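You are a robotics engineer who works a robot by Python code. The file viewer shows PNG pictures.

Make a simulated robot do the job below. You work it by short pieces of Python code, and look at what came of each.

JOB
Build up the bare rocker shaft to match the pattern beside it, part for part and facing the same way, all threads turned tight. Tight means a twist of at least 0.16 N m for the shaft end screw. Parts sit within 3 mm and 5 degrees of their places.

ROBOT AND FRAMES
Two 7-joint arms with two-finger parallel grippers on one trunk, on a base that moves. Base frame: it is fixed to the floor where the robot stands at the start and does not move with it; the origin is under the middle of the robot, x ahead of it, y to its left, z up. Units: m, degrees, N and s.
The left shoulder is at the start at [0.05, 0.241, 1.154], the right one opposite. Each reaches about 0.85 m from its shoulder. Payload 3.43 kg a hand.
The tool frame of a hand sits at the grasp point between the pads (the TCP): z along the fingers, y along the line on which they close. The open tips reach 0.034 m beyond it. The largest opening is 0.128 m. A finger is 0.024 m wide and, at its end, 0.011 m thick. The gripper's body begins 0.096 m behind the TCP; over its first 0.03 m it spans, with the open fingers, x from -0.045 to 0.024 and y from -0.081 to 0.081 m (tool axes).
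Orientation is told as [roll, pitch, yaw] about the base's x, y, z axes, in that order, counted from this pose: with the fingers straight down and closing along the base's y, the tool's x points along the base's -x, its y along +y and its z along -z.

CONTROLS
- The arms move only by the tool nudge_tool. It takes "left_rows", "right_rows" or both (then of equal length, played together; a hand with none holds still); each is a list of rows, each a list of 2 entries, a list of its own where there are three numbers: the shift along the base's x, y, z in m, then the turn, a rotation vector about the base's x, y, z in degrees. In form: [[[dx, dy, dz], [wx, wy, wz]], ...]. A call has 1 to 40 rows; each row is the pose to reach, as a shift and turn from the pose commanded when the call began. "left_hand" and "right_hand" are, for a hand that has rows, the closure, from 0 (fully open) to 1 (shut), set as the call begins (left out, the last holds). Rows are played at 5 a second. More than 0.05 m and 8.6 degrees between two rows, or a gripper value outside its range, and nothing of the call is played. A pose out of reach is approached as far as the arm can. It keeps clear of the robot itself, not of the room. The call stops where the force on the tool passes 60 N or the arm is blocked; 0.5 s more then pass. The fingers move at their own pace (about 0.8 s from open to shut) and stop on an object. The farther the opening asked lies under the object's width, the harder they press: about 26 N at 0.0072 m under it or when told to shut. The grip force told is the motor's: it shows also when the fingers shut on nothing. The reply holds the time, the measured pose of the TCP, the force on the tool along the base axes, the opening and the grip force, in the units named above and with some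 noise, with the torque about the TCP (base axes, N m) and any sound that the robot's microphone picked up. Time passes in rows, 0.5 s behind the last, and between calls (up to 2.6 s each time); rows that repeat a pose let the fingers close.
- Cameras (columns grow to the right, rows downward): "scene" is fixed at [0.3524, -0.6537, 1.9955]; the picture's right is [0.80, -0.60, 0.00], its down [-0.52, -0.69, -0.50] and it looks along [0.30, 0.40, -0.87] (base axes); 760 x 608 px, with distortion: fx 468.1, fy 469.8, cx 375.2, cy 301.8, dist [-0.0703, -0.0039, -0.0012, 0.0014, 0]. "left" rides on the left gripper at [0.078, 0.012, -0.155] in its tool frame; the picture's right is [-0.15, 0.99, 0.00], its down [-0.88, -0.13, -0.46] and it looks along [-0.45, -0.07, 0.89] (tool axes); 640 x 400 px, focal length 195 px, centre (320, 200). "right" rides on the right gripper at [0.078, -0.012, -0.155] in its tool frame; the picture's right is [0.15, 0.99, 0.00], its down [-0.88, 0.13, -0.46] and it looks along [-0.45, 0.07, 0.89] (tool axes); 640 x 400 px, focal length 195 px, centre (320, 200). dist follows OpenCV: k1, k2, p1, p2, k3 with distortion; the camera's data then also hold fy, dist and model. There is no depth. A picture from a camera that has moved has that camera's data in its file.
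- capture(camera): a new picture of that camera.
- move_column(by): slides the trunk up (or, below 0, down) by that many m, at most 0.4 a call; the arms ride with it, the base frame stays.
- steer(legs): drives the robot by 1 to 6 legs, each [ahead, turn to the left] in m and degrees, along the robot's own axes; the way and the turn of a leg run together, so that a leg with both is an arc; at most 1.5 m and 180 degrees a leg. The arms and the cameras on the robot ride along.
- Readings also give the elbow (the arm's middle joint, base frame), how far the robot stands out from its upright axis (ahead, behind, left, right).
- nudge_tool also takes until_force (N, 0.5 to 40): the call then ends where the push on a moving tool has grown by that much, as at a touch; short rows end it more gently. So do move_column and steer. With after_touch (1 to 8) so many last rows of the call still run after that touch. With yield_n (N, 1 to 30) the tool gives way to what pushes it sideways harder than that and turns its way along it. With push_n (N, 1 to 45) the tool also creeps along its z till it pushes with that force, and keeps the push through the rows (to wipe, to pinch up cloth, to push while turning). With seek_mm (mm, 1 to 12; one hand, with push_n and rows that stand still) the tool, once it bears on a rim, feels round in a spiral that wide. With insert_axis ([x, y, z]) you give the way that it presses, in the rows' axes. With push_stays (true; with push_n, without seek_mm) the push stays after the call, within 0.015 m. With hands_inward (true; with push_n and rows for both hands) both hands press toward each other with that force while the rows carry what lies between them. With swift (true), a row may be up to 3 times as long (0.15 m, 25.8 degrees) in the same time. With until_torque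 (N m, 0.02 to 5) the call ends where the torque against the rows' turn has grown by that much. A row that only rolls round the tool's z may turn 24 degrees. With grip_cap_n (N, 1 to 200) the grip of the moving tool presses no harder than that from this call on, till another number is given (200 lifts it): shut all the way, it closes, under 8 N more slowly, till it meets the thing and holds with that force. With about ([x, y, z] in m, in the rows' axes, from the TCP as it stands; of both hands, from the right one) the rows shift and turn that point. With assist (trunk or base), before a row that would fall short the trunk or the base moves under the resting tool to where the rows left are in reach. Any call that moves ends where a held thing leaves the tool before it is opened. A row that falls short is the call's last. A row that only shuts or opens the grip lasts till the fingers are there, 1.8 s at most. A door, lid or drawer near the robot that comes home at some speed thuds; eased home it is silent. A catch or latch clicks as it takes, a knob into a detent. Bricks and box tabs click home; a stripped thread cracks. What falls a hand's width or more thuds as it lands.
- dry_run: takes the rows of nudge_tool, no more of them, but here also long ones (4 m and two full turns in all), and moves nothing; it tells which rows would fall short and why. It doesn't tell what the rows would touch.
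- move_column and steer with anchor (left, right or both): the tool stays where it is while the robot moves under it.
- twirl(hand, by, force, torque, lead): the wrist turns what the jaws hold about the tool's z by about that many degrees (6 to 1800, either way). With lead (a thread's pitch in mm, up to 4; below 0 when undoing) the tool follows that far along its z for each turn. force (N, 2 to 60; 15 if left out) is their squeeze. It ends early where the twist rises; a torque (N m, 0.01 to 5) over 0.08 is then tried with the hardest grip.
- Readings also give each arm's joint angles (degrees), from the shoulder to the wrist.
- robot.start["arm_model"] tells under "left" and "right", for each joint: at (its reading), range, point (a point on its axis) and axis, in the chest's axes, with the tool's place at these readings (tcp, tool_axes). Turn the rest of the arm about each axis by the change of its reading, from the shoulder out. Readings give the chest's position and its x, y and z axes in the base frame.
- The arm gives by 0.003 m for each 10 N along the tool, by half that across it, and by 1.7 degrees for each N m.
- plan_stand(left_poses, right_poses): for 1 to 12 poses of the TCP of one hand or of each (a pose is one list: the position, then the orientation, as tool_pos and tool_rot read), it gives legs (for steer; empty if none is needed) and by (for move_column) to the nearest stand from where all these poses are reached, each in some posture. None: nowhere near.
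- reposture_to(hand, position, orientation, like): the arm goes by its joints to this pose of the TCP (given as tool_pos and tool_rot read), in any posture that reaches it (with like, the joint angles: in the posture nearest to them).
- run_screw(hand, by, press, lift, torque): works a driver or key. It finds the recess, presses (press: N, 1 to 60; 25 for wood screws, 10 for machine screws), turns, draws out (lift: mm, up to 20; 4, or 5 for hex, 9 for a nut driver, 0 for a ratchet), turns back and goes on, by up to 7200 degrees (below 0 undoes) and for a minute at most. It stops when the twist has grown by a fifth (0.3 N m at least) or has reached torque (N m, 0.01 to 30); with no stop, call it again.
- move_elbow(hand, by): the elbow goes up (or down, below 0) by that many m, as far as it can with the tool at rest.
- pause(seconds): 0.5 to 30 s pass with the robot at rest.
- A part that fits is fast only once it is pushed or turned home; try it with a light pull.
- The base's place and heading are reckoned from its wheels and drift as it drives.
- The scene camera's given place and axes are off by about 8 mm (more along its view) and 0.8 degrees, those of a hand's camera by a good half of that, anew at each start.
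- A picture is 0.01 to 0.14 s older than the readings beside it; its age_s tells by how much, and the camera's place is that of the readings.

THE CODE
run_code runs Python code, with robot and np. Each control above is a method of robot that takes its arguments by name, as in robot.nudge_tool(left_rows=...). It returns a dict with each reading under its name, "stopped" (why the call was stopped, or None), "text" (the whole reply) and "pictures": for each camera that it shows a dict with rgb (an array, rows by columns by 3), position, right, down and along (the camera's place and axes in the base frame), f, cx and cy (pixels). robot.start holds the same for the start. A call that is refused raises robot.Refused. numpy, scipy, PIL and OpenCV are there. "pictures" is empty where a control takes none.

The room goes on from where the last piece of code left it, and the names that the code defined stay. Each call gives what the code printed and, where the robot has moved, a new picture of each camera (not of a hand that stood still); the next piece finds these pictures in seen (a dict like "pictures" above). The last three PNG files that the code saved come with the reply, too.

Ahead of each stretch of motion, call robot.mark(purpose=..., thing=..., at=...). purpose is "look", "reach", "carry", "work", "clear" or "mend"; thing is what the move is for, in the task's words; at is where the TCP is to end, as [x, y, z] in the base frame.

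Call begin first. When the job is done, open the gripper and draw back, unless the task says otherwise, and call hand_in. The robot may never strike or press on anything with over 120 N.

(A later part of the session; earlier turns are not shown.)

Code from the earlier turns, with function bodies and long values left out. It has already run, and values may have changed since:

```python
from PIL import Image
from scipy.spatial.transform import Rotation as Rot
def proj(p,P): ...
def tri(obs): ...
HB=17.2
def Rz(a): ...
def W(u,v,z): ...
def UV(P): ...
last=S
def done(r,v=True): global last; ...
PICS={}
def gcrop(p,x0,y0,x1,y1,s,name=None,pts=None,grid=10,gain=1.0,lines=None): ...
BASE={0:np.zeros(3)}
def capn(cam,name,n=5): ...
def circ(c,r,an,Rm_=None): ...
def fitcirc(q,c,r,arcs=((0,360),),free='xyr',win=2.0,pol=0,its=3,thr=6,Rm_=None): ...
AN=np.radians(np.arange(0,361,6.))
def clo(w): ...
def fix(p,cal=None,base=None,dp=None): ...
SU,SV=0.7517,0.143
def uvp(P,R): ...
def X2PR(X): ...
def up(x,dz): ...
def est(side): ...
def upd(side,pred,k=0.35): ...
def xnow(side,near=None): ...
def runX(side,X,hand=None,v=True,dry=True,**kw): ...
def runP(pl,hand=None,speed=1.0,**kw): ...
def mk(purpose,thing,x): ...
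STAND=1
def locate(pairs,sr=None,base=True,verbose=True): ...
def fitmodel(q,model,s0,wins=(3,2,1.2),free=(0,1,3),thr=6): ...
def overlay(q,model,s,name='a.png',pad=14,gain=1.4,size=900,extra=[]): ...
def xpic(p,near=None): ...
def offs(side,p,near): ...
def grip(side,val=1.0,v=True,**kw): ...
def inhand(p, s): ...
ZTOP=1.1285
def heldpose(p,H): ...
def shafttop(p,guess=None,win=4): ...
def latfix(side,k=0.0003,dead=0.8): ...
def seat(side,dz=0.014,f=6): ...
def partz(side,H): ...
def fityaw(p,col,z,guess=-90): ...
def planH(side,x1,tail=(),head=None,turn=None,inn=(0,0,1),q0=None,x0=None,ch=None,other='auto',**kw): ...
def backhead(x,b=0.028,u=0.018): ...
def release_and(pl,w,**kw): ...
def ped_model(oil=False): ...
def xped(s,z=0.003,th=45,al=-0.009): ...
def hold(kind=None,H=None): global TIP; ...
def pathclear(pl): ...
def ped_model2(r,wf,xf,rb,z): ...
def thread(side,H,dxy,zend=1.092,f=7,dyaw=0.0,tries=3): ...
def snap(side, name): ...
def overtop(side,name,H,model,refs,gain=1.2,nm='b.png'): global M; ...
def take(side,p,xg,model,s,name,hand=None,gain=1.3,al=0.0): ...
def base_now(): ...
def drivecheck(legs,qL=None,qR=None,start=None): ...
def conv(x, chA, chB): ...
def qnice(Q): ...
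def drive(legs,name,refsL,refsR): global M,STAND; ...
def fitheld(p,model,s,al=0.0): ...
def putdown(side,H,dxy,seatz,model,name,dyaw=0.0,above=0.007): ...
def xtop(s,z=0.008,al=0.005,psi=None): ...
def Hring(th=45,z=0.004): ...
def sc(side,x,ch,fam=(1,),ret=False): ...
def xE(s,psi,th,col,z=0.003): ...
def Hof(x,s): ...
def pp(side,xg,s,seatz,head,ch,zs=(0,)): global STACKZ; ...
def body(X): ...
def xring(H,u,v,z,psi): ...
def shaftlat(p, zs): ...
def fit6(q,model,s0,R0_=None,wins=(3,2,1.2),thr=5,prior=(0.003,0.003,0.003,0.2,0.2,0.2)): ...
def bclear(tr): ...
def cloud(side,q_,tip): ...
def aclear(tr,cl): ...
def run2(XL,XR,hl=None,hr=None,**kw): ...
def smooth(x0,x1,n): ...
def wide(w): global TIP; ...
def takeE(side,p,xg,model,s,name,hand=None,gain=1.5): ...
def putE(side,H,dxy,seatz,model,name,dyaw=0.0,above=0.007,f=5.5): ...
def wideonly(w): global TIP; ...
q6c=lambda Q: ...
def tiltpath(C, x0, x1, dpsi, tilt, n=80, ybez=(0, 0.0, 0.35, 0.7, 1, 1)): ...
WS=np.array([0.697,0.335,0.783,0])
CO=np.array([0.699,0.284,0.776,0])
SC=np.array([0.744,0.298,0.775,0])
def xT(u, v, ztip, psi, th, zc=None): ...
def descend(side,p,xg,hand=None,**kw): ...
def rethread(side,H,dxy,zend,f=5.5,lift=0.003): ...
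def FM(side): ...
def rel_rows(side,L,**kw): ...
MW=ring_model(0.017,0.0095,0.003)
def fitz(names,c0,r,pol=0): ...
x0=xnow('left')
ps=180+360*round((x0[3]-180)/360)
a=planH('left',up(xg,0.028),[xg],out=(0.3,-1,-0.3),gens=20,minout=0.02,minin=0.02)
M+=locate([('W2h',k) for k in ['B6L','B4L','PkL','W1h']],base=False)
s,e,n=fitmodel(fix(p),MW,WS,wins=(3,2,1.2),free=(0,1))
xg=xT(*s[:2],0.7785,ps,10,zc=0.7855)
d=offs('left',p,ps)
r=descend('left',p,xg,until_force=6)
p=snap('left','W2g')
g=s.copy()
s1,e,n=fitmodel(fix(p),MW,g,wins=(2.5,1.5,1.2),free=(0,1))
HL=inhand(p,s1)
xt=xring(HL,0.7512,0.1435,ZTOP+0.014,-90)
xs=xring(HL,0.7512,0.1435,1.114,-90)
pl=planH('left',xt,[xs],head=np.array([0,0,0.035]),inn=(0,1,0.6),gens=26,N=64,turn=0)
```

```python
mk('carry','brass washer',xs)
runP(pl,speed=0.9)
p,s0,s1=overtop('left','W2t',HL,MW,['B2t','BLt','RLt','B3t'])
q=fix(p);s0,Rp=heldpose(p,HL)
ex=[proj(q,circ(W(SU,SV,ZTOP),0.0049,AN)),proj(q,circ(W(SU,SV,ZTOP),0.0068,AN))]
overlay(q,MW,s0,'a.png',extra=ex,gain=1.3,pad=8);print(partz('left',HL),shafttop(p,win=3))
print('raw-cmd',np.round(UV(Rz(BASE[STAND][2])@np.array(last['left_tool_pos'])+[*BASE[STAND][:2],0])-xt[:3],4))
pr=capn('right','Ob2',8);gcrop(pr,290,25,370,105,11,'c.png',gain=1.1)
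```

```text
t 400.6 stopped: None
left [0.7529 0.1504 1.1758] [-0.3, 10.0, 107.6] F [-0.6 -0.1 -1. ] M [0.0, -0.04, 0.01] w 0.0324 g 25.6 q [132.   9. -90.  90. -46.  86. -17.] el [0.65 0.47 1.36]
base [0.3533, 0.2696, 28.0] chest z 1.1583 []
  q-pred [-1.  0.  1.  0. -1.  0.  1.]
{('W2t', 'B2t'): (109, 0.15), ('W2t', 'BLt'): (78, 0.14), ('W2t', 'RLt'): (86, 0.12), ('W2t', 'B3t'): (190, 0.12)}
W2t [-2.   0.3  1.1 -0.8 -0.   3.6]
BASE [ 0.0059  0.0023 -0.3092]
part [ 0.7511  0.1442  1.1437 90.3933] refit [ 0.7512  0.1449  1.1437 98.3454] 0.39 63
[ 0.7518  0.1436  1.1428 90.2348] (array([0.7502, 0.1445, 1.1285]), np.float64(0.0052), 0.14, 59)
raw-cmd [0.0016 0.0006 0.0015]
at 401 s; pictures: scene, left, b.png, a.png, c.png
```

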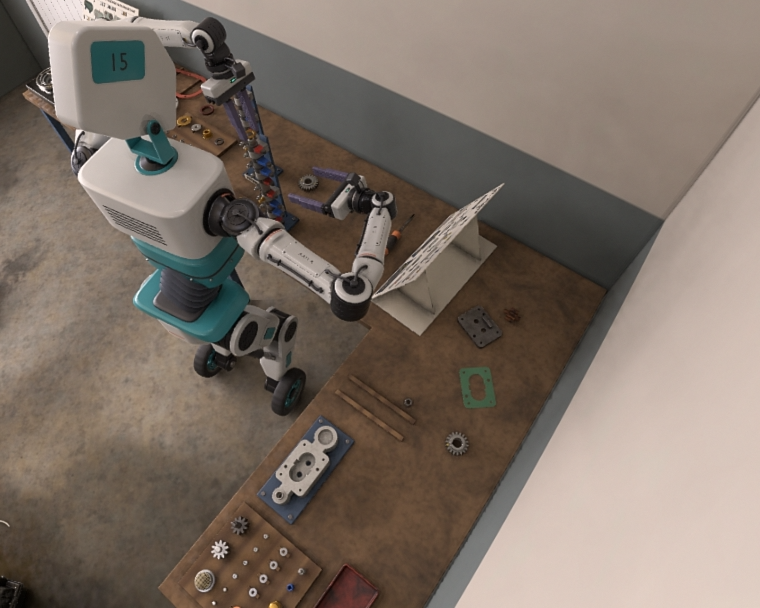

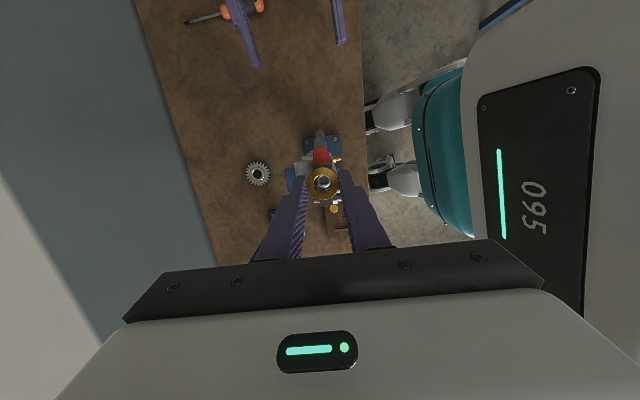

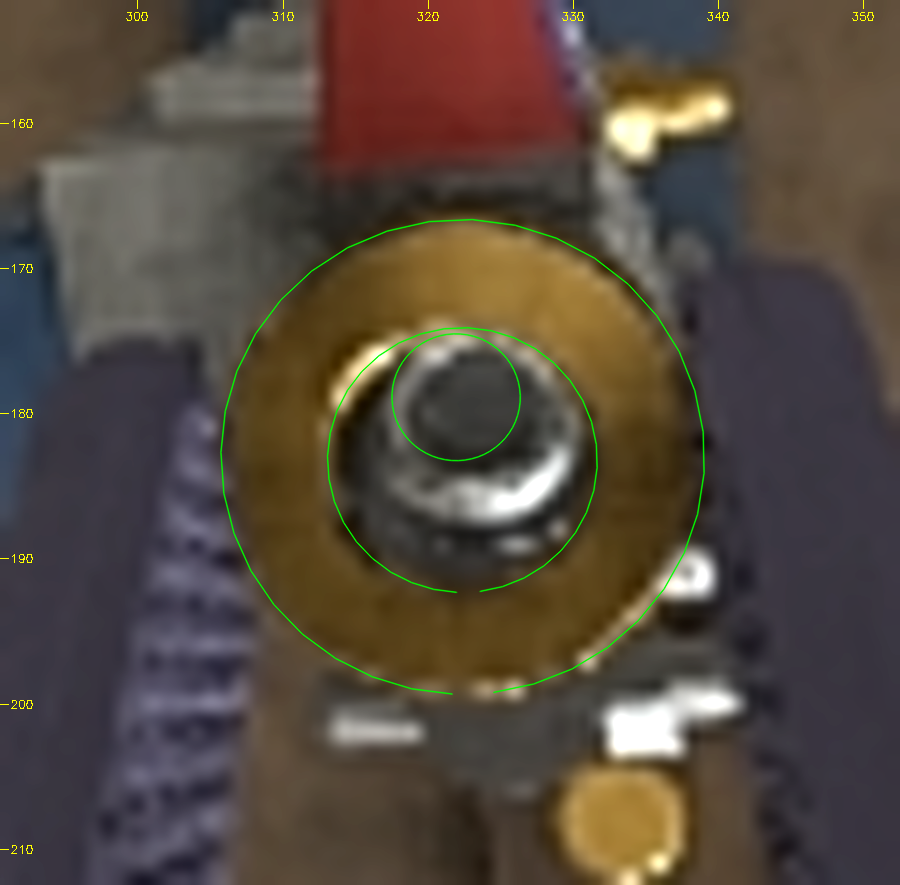

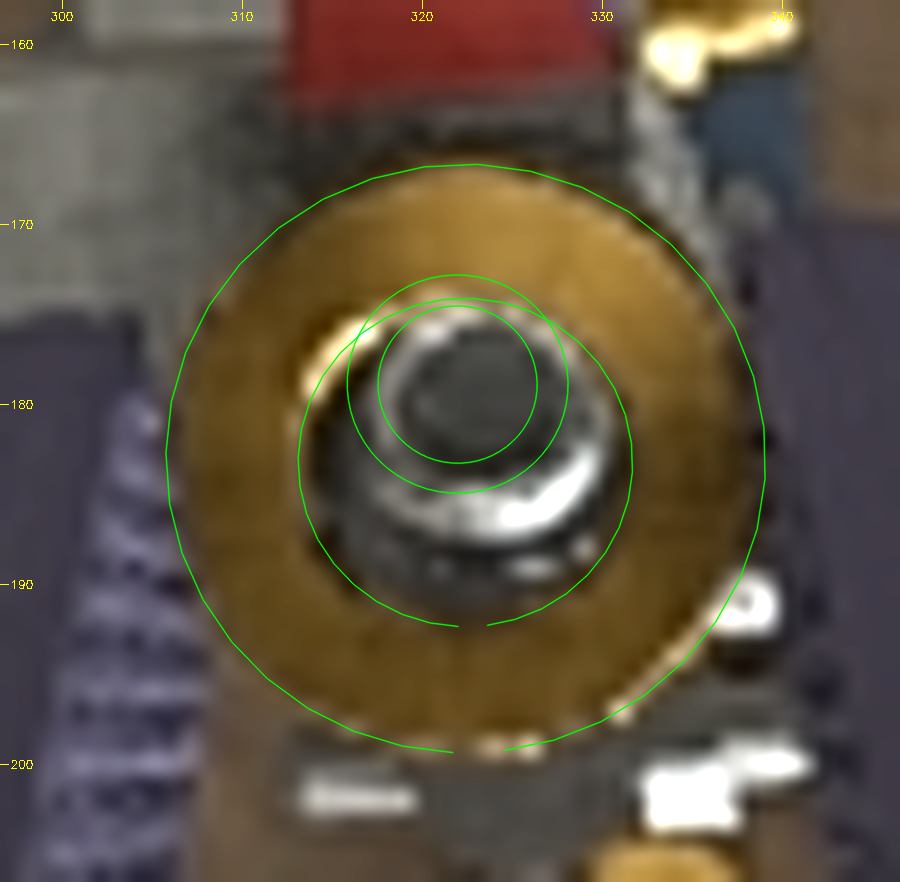

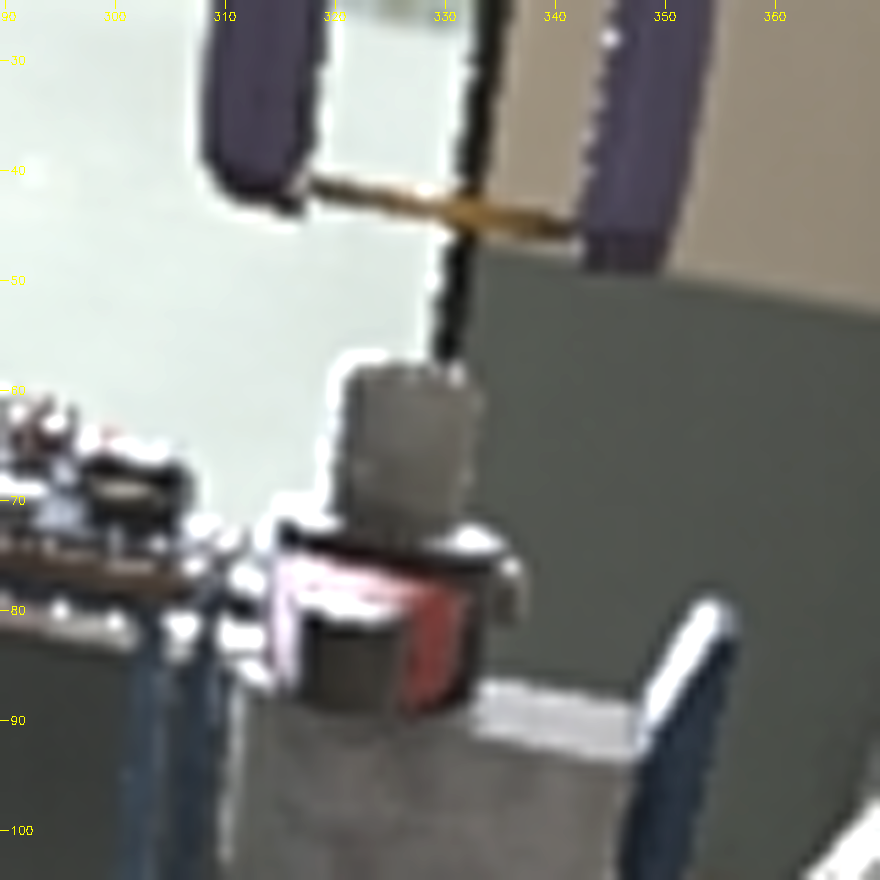

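```python
ok=thread('left',HL,[-0.0004,0.0005],f=4,tries=1,zend=1.109)
p=snap('left','W2v');q=fix(p);s0,Rp=heldpose(p,HL);P,w,e,n,L=fit6(q,MW[1:],s0,Rp,wins=(2,1.5,1.2));print(s0,P,w,e,n);overlay(q,MW,s0,pad=10)
pr=capn('right','Ob3',8);gcrop(pr,295,40,355,100,15,'c.png',gain=1.1)
```

```text
t 402.1 stopped: stopped in row 5 (left hand): the force on the tool changed by as much as was asked; the commanded pose now lies on the row's line, as far along as the tool got
left [0.7514 0.1508 1.1591] [-0.2, 10.0, 107.5] F [ 0.   1.1 -0.4] M [0.01, 0.02, 0.0] w 0.0324 g 26.5 q [130.  10. -90.  93. -47.  84. -16.] el [0.66 0.48 1.36]
base [0.3533, 0.2696, 28.0] chest z 1.1583 []
   part [ 0.7514  0.1433  1.1272 90.1978]
[ 0.7514  0.1433  1.1272 90.1765] [0.7507 0.1421 1.1333] [-7.2465  8.2465  2.023 ] 0.28 34
at 402 s; pictures: scene, left, a.png, c.png
```

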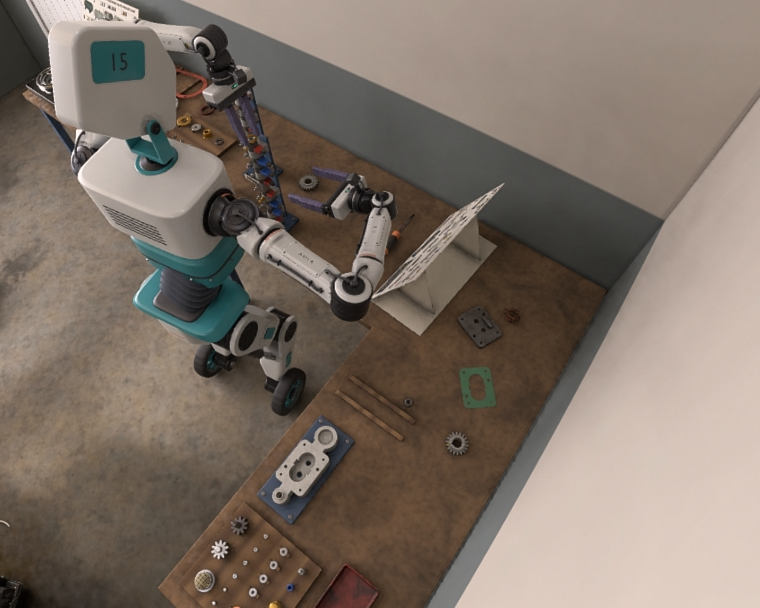

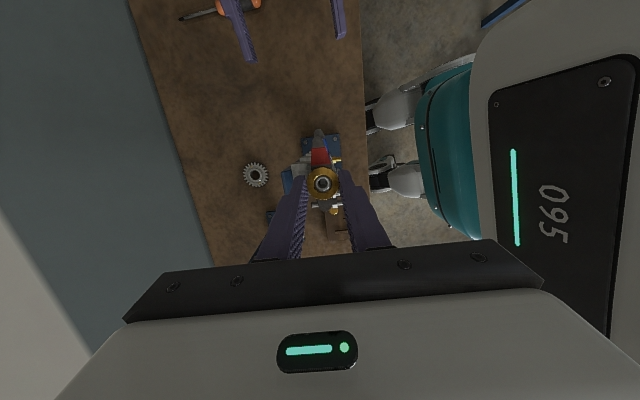

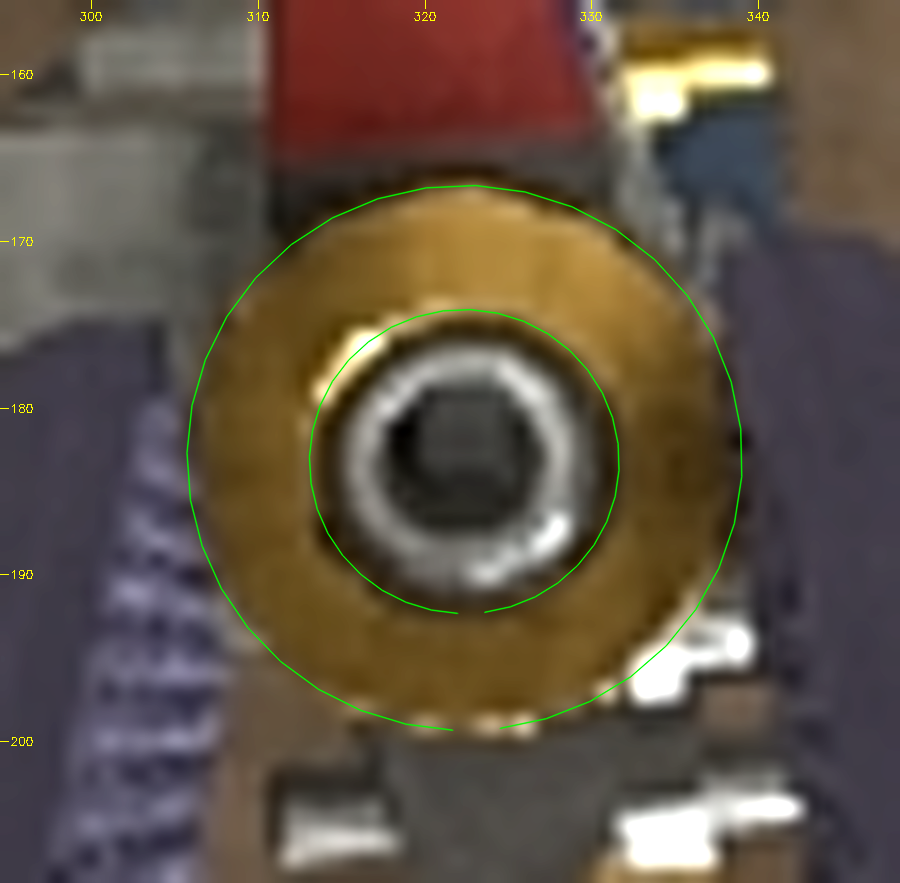

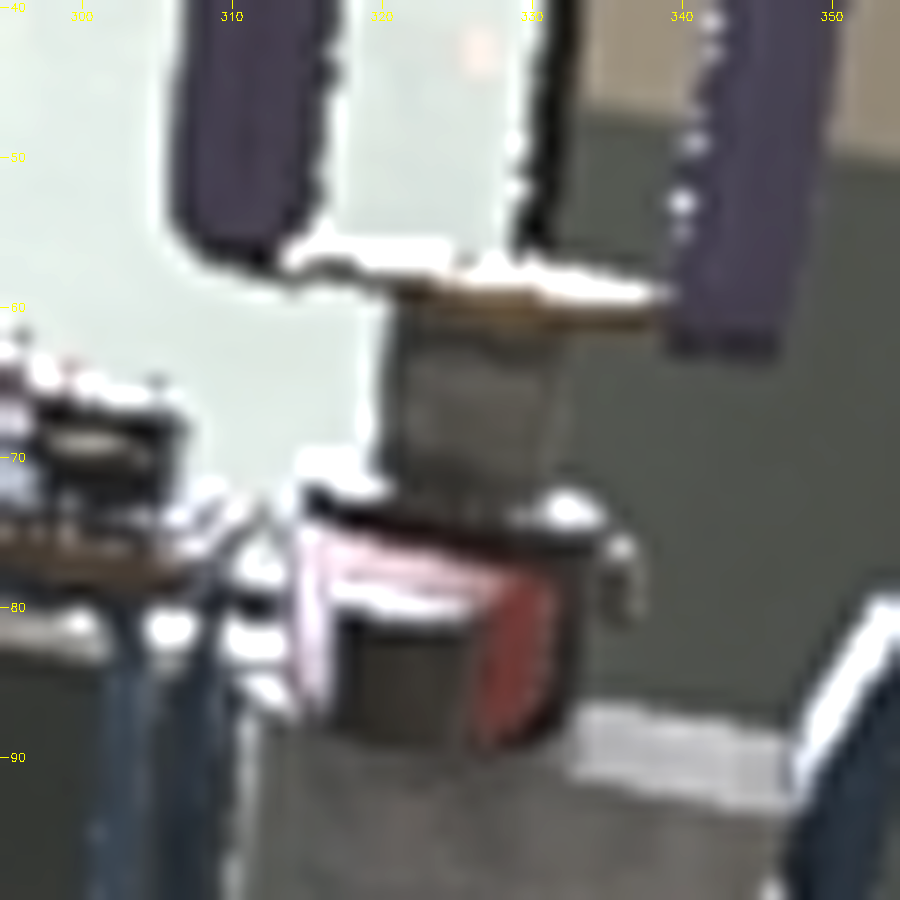

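```python
ok=thread('left',HL,[0.0002,0.0011],f=4,tries=1,zend=1.109)
p=snap('left','W2v');q=fix(p);s0,Rp=heldpose(p,HL);print(s0,FM('left'));overlay(q,MW,s0,pad=10)
pr=capn('right','Ob3',8);gcrop(pr,295,40,355,100,15,'c.png',gain=1.1)
```

```text
t 403.1 stopped: stopped in row 3 (left hand): the force on the tool changed by as much as was asked; the commanded pose now lies on the row's line, as far along as the tool got
left [0.7532 0.1509 1.158 ] [-0.2, 10.1, 107.3] F [-1.6 -2.  -0.4] M [-0.1, -0.02, -0.01] w 0.0324 g 26.3 q [130.  10. -90.  93. -48.  84. -16.] el [0.66 0.47 1.36]
base [0.3533, 0.2695, 28.0] chest z 1.1582 []
   part [ 0.7522  0.1439  1.1261 90.0605]
[ 0.7522  0.1439  1.1261 90.0706] (array([-1.58, -2.02, -0.4 ]), array([-0.101,  0.011, -0.01 ]))
at 403 s; pictures: scene, a.png, c.png
```

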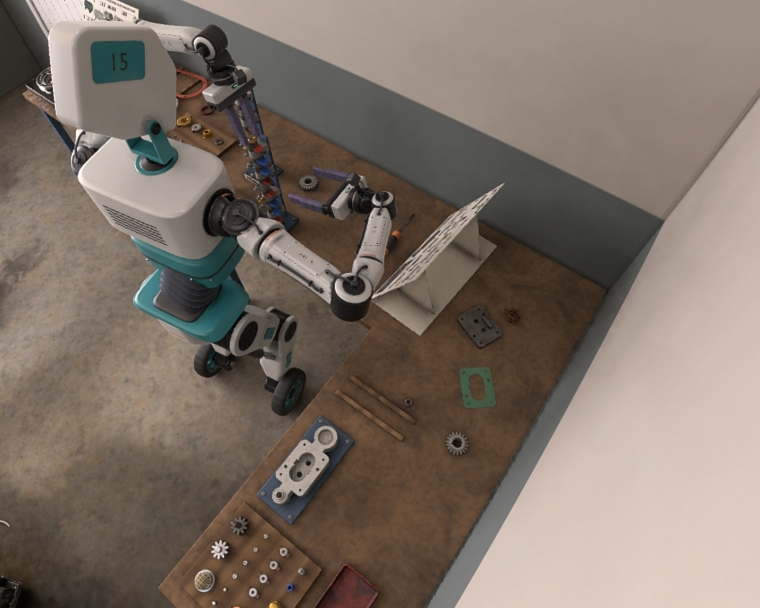

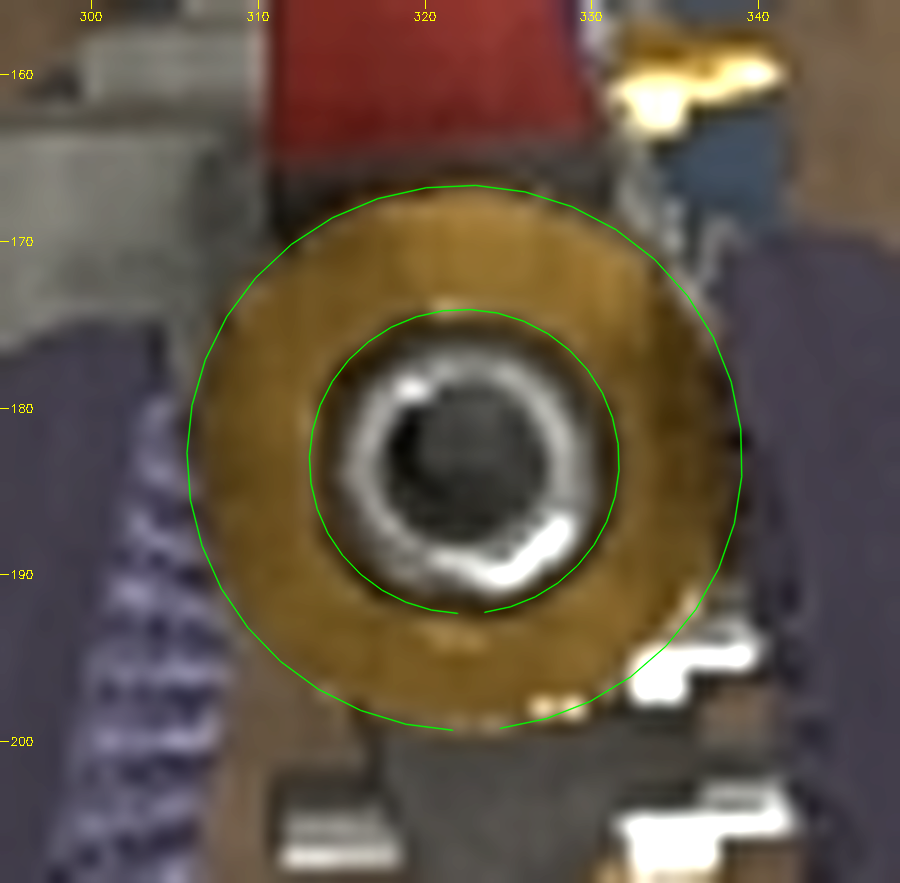

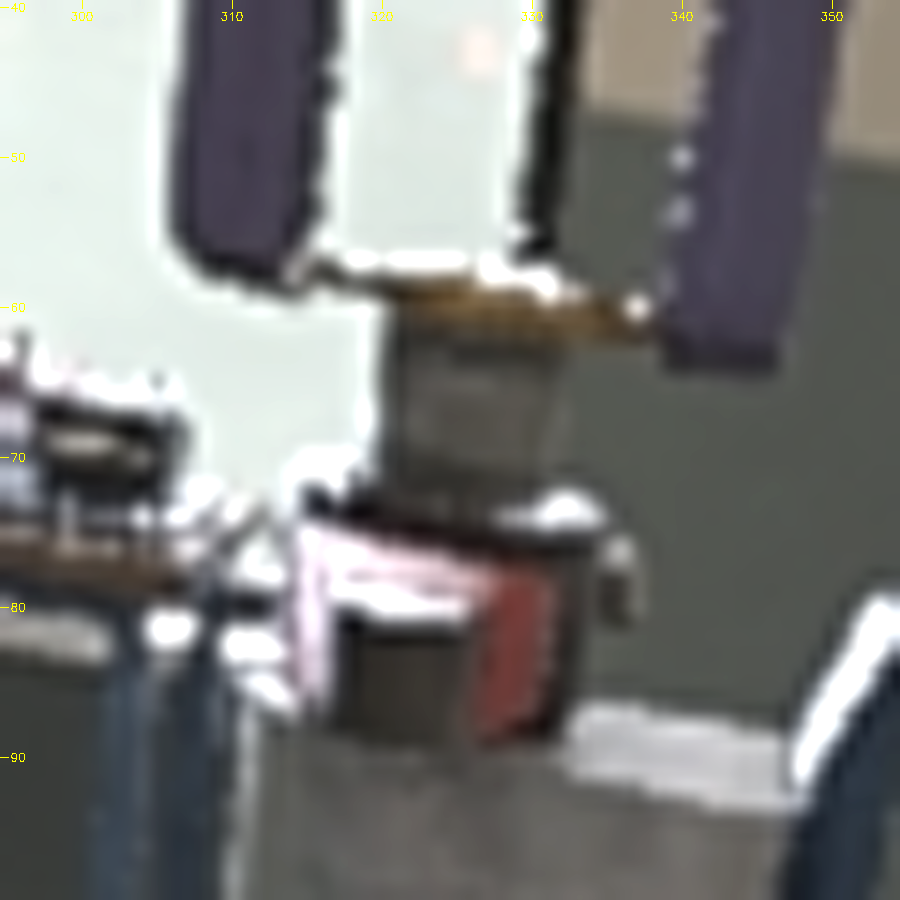

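```python
pr=capn('right','r17a',8)
gcrop(pr,295,40,355,100,15,'c.png')
pl_=capn('left','l17a',4)
print(xnow('left',None) if False else '')
```

```text
at 403 s; pictures: c.png
```

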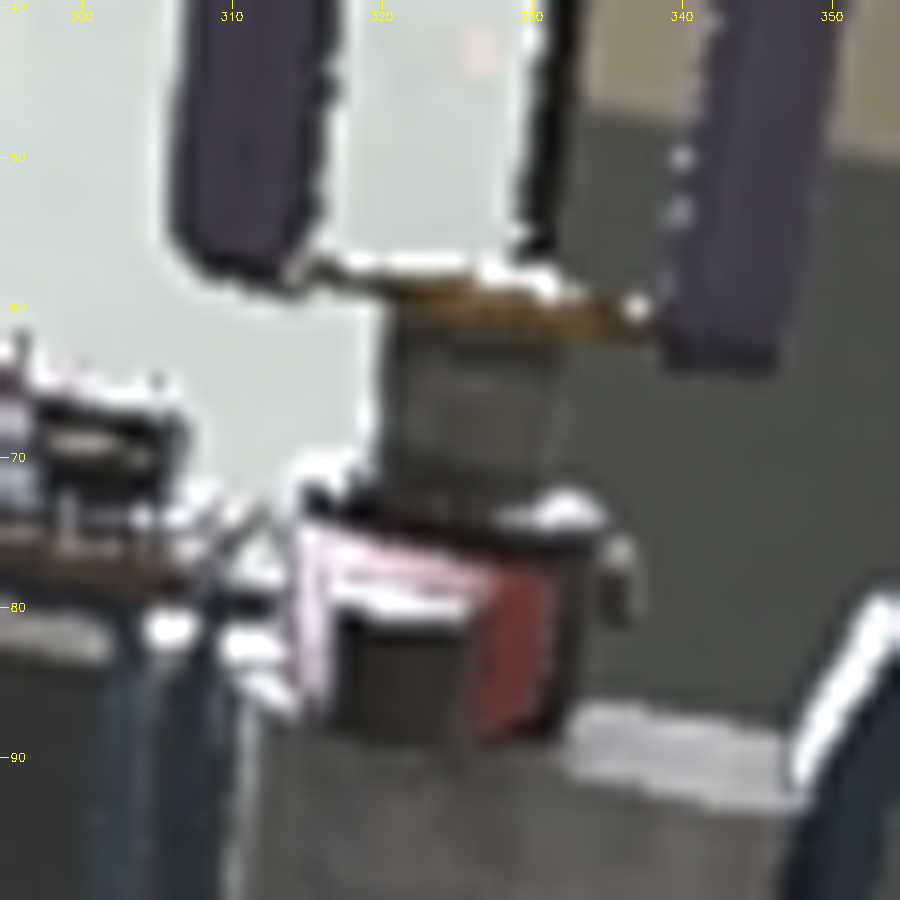

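```python
import inspect
print(type(pl_), pl_.keys() if isinstance(pl_,dict) else '')
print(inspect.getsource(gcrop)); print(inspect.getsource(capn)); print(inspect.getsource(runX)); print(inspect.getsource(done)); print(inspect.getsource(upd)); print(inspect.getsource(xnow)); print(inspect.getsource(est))
print(xnow('left'), partz('left',HL), FM('left'), last['left_opening'] if 'left_opening' in last else last.keys())
gcrop(pl_,260,150,380,270,8,'c.png')
```

```text
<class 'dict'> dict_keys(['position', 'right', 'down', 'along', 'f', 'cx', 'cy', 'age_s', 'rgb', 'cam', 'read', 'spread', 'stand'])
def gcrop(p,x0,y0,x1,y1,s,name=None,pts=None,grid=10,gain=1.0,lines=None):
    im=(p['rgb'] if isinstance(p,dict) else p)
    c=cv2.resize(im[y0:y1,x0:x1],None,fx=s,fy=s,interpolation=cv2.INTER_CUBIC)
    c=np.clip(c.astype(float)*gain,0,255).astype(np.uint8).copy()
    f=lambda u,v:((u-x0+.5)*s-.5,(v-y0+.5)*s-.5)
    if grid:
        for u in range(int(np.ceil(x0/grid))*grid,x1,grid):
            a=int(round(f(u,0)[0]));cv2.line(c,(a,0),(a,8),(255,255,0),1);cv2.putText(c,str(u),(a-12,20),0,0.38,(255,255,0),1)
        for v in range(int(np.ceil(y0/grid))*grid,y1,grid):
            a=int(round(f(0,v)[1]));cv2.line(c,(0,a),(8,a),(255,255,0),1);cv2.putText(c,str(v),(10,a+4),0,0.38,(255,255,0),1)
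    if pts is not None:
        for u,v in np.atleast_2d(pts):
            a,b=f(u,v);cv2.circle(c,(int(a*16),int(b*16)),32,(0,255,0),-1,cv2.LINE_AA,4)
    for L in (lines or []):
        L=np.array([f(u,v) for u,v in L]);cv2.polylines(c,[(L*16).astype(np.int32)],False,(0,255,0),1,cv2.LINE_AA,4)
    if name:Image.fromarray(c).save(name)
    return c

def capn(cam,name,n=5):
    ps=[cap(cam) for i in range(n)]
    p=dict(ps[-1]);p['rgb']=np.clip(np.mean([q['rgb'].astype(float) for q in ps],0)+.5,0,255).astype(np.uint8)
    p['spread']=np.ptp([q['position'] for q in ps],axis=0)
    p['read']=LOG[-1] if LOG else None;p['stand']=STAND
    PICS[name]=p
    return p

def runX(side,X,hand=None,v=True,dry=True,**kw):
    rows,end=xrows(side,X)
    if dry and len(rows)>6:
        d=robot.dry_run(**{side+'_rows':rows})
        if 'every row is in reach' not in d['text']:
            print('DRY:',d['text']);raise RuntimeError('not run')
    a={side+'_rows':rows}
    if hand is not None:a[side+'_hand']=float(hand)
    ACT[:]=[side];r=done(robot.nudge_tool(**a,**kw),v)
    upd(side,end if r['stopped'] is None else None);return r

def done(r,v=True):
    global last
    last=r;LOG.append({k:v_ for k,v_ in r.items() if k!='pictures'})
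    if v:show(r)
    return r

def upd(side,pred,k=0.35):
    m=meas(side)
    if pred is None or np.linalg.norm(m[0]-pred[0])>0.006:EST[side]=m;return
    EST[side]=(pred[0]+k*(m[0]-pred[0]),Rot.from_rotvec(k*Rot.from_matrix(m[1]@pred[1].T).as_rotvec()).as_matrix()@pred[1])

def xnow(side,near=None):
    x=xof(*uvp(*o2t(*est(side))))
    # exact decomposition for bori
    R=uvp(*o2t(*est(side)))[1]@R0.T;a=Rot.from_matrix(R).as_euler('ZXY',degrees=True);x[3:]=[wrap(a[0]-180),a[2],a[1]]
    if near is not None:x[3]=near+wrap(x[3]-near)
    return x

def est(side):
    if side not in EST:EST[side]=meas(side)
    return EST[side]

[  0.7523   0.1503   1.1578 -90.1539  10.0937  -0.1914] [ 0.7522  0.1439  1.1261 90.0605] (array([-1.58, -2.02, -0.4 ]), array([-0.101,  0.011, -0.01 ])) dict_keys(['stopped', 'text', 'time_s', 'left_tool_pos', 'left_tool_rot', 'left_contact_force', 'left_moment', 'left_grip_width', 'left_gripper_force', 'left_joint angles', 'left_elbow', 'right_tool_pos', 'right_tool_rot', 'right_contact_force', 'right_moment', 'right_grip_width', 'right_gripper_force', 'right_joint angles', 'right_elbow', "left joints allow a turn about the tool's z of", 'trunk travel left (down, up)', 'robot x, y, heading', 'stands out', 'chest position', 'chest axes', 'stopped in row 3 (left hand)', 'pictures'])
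at 403 s; pictures: c.png
```

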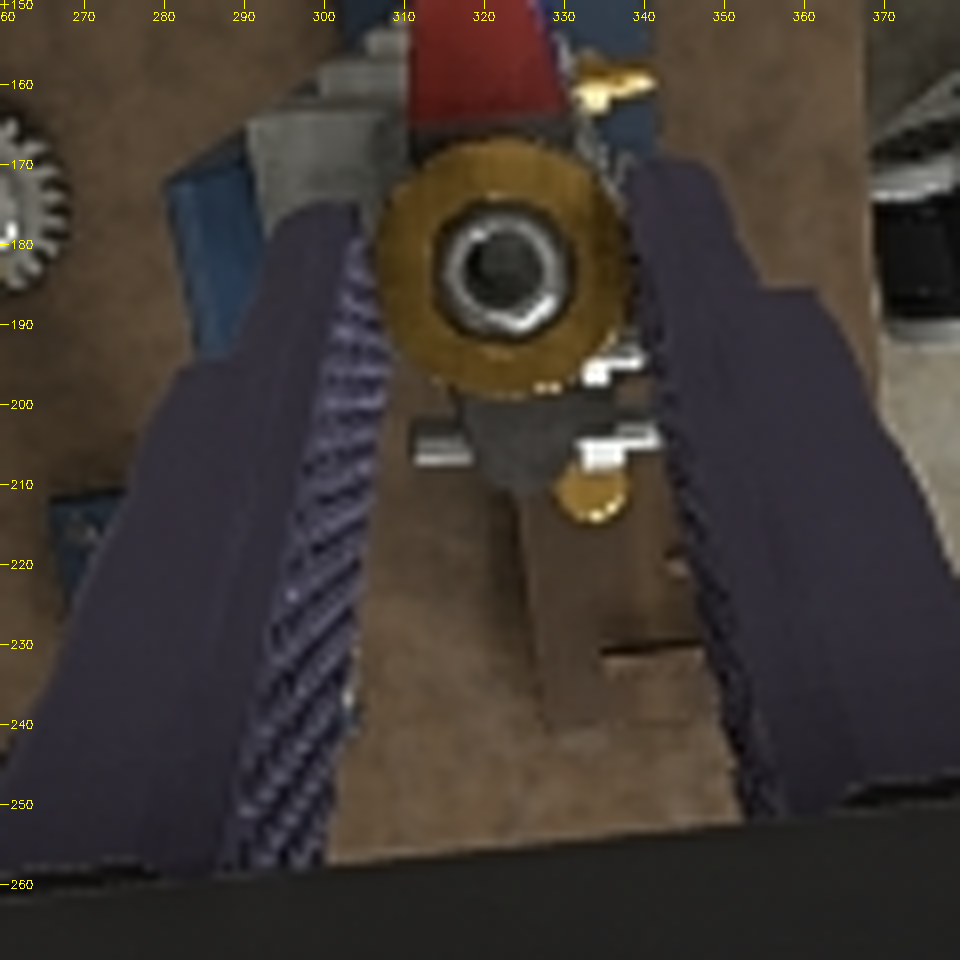

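```python
sh=[-0.0005,-0.0006]
r=rel_rows('left',[sh+[-z] for z in (0.0007,0.002,0.004,0.007,0.010,0.0125)],until_force=5)
print(partz('left',HL),FM('left'))
pr=capn('right','r17b',8)
gcrop(pr,295,40,355,100,15,'c.png')
```

```text
t 404.4 stopped: stopped in row 4 (left hand): the force on the tool changed by as much as was asked; the commanded pose now lies on the row's line, as far along as the tool got
left [0.7516 0.1503 1.1587] [-0.3, 10.0, 107.4] F [ 0.2 -1.1  0.2] M [-0.03, -0.06, 0.02] w 0.0324 g 25.9 q [130.  10. -90.  93. -48.  84. -16.] el [0.66 0.47 1.36]
base [0.3533, 0.2696, 28.0] chest z 1.1582 []
[ 0.7513  0.1443  1.1263 90.1885] (array([ 0.18, -1.1 ,  0.2 ]), array([-0.047, -0.048,  0.02 ]))
at 404 s; pictures: scene, c.png
```

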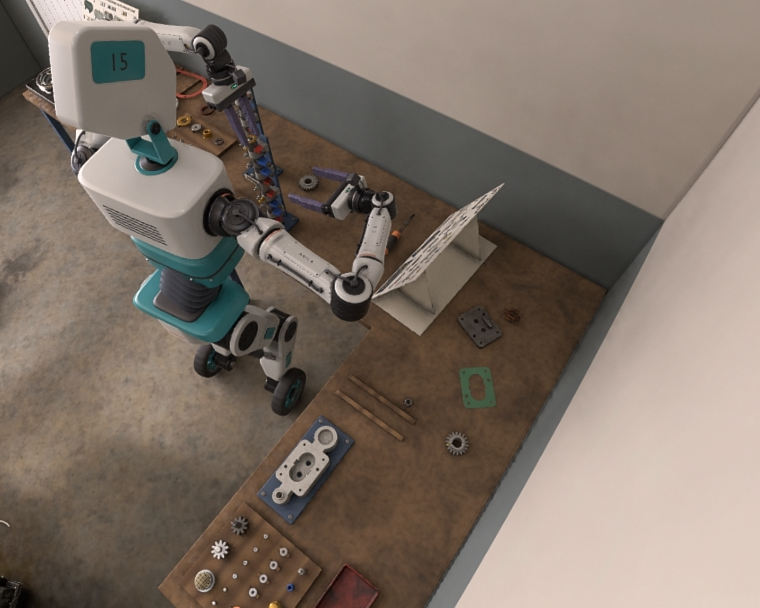

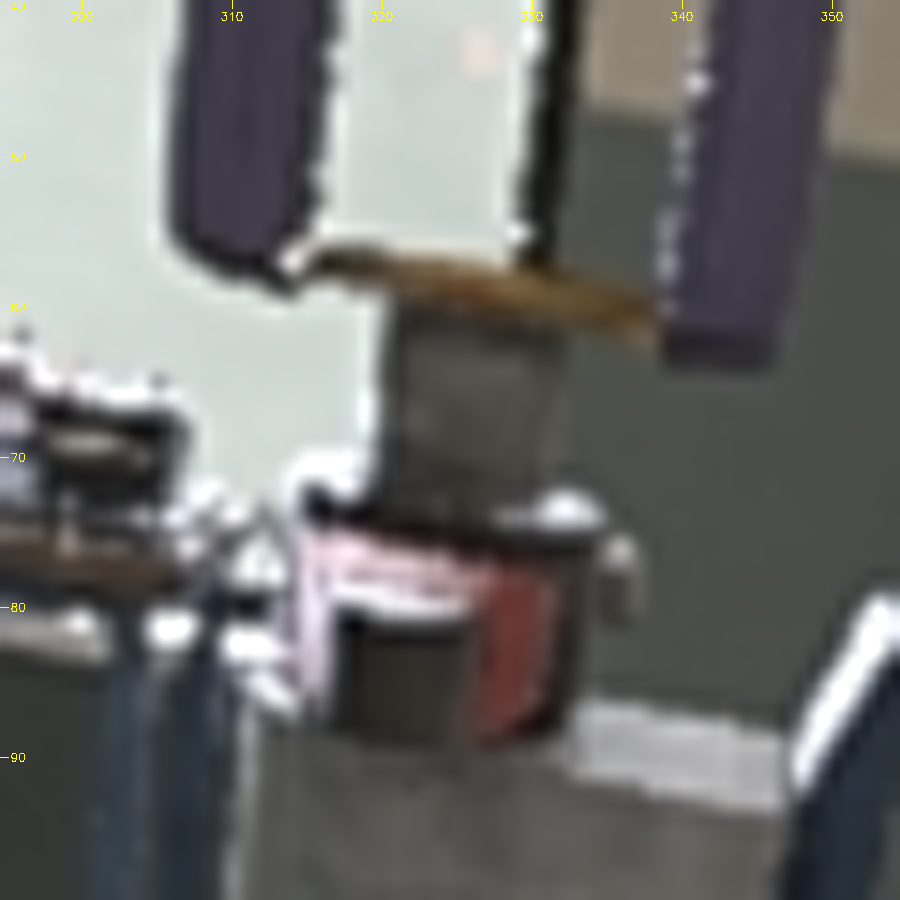

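```python
pl2=capn('left','l17b',6)
a=gcrop(pl_,298,160,346,208,10)
b=gcrop(pl2,298,160,346,208,10)
c=gcrop(PICS['r17a'],308,46,348,70,12); d=gcrop(PICS['r17b'],308,46,348,70,12)
Image.fromarray(np.vstack([np.hstack([a,b]),np.hstack([c,d])])).save('c.png')
print(HL)
print(UV(np.array(pr['position'])), pr['position'], last['text'])
```

```text
(array([0.0007, 0.0002, 0.0324]), array([[-0.9851,  0.0039,  0.1722],
       [ 0.0038,  1.    , -0.001 ],
       [-0.1722, -0.0003, -0.9851]]))
[ 0.7652 -0.1778  1.1488] [0.7836 0.0564 1.1488] time_s: 404.4
left_tool_pos: [0.6657, 0.3671, 1.1587]
left_tool_rot: [-0.3, 10.0, 107.4]
left_contact_force: [0.5, -1.0, 0.2]
left_moment: [-0.03, -0.06, 0.02]
left_grip_width: 0.0324
left_gripper_force: 25.9
left_joint angles: [130.3, 9.8, -90.2, 93.4, -47.6, 84.2, -15.5]
left_elbow: [0.4787, 0.6473, 1.3564]
right_tool_pos: [0.7429, 0.1865, 1.0416]
right_tool_rot: [0.4, 78.1, -67.1]
right_contact_force: [0.3, 0.2, -0.4]
right_moment: [-0.04, 0.03, 0.02]
right_grip_width: 0.1048
right_gripper_force: 0.1
right_joint angles: [106.2, 105.4, -116.4, 118.6, -18.9, 69.0, -93.4]
right_elbow: [0.5966, -0.2138, 1.1303]
left joints allow a turn about the tool's z of: [170.0, -230.0]
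trunk travel left (down, up): [-0.329, 0.072]
robot x, y, heading: [0.3533, 0.2696, 28.0]
stands out: [0.393, 0.28, 0.323, 0.603]
chest position: [0.3529, 0.272, 1.1582]
chest axes: [[0.8835, 0.4684, -0.0001], [-0.4684, 0.8835, 0.0001], [0.0001, -0.0001, 1.0]]
stopped in row 4 (left hand): the force on the tool changed by as much as was asked; the commanded pose now lies on the row's line, as far along as the tool got
at 404 s; pictures: c.png
```

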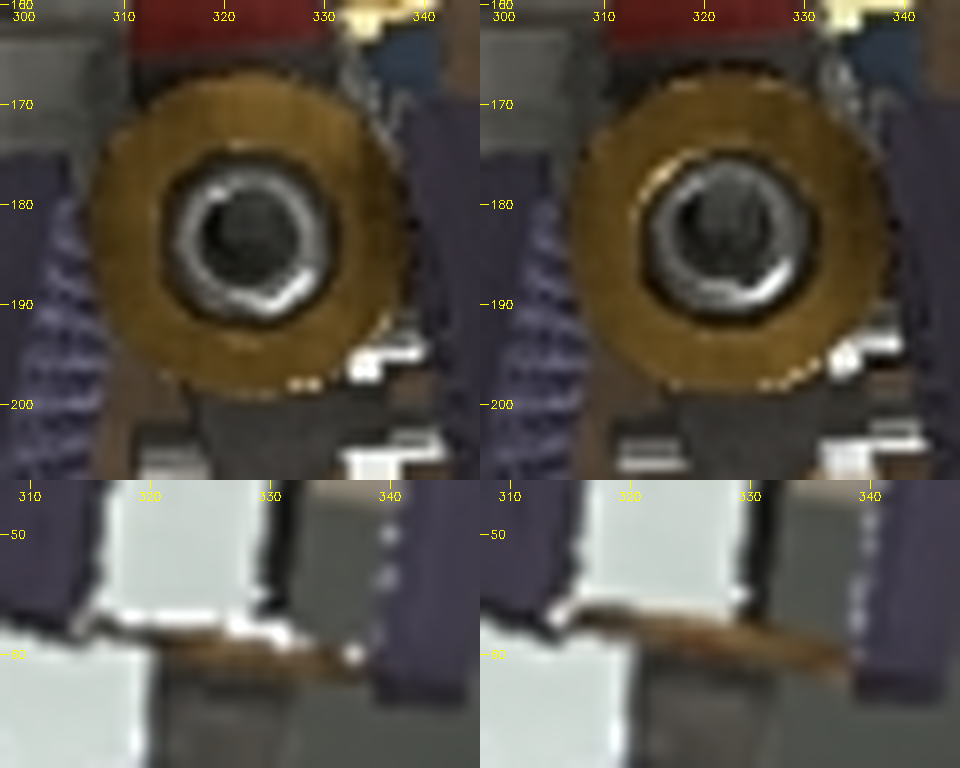

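```python
print([ (np.round(np.linalg.norm(m[0][0,:2]),4),m[0][0,2],m[1]) for m in MW])
for q in (pl_,pl2):
    s,Rp=heldpose(q,HL)
    c=W(*s[:3])+[0,0,0.003]
    o=fitcirc(q,c,0.017,free='xyr',win=2.5); i=fitcirc(q,c,0.0095,free='xyr',win=1.5,pol=0)
    h=fitcirc(q,W(SU,SV,ZTOP),0.0049,free='xyr',win=2)
    print(np.round(s,4),'outer',np.round(UV(o[0]),4),np.round(o[1:],4),'inner',np.round(UV(i[0]),4),np.round(i[1:],4),'hole',np.round(UV(h[0]),4),np.round(h[1:],4))
    f=fit6(q,MW,s); print(np.round(f[0],4),np.round(f[1],1),f[2:4])
```

```text
[(np.float64(0.0095), np.float64(0.0027), 0), (np.float64(0.017), np.float64(0.003), 0)]
[ 0.7514  0.1433  1.1259 90.0808] outer [0.7512 0.1424 1.1289] [ 0.0157  0.4509 50.    ] inner [0.7513 0.1436 1.1289] [ 0.0104  0.3758 58.    ] hole [0.7528 0.1433 1.1285] [ 0.0064  0.3253 55.    ]
[0.7533 0.1438 1.1254] [ -0.1 -10.   -3.1] (0.43, 51)
[ 0.7511  0.1447  1.1257 90.2195] outer [0.7517 0.1438 1.1287] [ 0.0151  0.3901 53.    ] inner [0.7518 0.1458 1.1287] [ 0.0097  0.3585 47.    ] hole [0.7539 0.1419 1.1285] [ 0.0057  0.5009 47.    ]
[0.7499 0.1443 1.1401] [19.6 31.8 -3.9] (0.38, 55)
at 404 s; pictures: none, as the robot has not moved
```

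```python
qs=[fix(PICS[n]) for n in ('r17a','r17b')]
an=np.radians(np.arange(0,361,10.))
rowsI=[]
for t in (0,4,8,12):
    Rm=Rz(HB)@Rot.from_euler('x',-t,degrees=True).as_matrix()
    row=[]
    for q in qs:
        c=W(0.7517,0.1435,1.1285)
        L=[proj(q,circ(c+Rm@[0,0,dz],0.017,an,Rm)) for dz in (-0.0015,0.0015)]
        row.append(gcrop(q,308,52,348,68,13,lines=L,gain=1.5,grid=0))
    rowsI.append(np.hstack(row))
rowsI.append(np.hstack([gcrop(q,308,52,348,68,13,gain=1.5,grid=0) for q in qs]))
Image.fromarray(np.vstack(rowsI)).save('c.png')
```

```text
at 404 s; pictures: c.png
```

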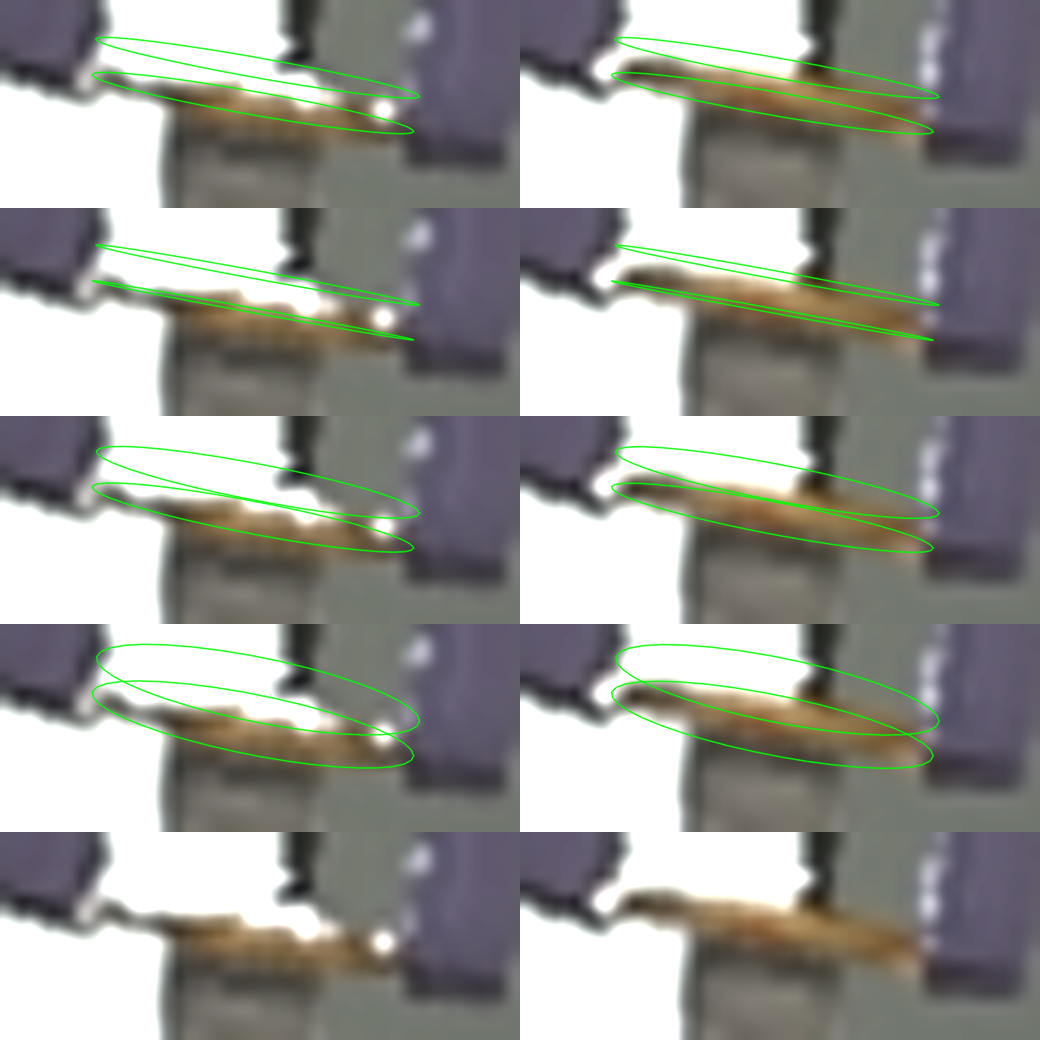

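```python
x0=xnow('left'); s0=partz('left',HL)
def xabout(x,H,dth,d):
    # pose with theta changed by dth, keeping the part origin, then shifted by d
    P,R=uvp(*xpose(x)) if False else (None,None)
    return None
```

```text
at 404 s; pictures: none, as the robot has not moved
```

```python
x0=xnow('left'); s0=partz('left',HL)
def xturn(x,H,dth=0,dl=0,d=(0,0,0),off=(0,0,0)):
    P,R=X2PR(np.array(x,float)); c=P+R@(H[0]+H[1]@np.array(off))
    y=np.array(x,float).copy(); y[4]+=dth; y[5]+=dl
    P2,R2=X2PR(y); y[:3]=c+np.array(d)-R2@(H[0]+H[1]@np.array(off)); return y
off=(0,0,0.0015)
X=[xturn(x0,HL,-2.5,0,(0,-0.0003,0),off),xturn(x0,HL,-5,0,(0,-0.0006,-0.0003),off)]+[xturn(x0,HL,-5,0,(0,-0.0007,-z),off) for z in (0.001,0.0025,0.005,0.008,0.011,0.013)]
print(np.round(X,4)); print(sc('left',X[-1],1.158))
r=runX('left',X,until_force=5)
print(partz('left',HL),FM('left'))
pr=capn('right','r17c',8);pl2=capn('left','l17c',6)
Image.fromarray(np.hstack([gcrop(pr,302,42,350,90,10),gcrop(pl2,298,160,346,208,10)])).save('c.png')
```

```text
[[  0.7514   0.1491   1.1583 -90.0259   7.5346  -0.2866]
 [  0.7514   0.1474   1.1582 -90.0259   5.0346  -0.2866]
 [  0.7514   0.1473   1.1575 -90.0259   5.0346  -0.2866]
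 [  0.7514   0.1473   1.156  -90.0259   5.0346  -0.2866]
 [  0.7514   0.1473   1.1535 -90.0259   5.0346  -0.2866]
 [  0.7514   0.1473   1.1505 -90.0259   5.0346  -0.2866]
 [  0.7514   0.1473   1.1475 -90.0259   5.0346  -0.2866]
 [  0.7514   0.1473   1.1455 -90.0259   5.0346  -0.2866]]
Traceback (most recent call last):
  File "code222", line 8, in <module>
    print(np.round(X,4)); print(sc('left',X[-1],1.158))
                                ~~^^^^^^^^^^^^^^^^^^^^
  File "code127", line 2, in sc
    P,R=X2PR(np.array(x,float));s=aik(side,P,R,ch)
                                  ~~~^^^^^^^^^^^^^
  File "code42", line 7, in aik
    Pc=ch[1].T@(P-ch[0]);Rc=ch[1].T@R
       ~~^^^
TypeError: 'float' object is not subscriptable
at 404 s; pictures: none, as the robot has not moved
```

```python
r=runX('left',X,until_force=5)
print(partz('left',HL),FM('left'))
pr=capn('right','r17c',8);pl2=capn('left','l17c',6)
Image.fromarray(np.hstack([gcrop(pr,302,42,350,90,10),gcrop(pl2,298,160,346,208,10)])).save('c.png')
```

```text
t 406.3 stopped: None
left [0.7525 0.1473 1.145 ] [-0.4, 5.0, 107.4] F [ 1.7 -2.3  1.2] M [-0.05, -0.05, -0.01] w 0.0324 g 25.8 q [131.   6. -92.  92. -48.  86. -15.] el [0.66 0.46 1.36]
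base [0.3533, 0.2695, 28.0] chest z 1.1583 []
[ 0.7515  0.1438  1.1133 90.2197] (array([ 1.68, -2.31,  1.2 ]), array([-0.063, -0.033, -0.01 ]))
at 406 s; pictures: scene, left, c.png
```

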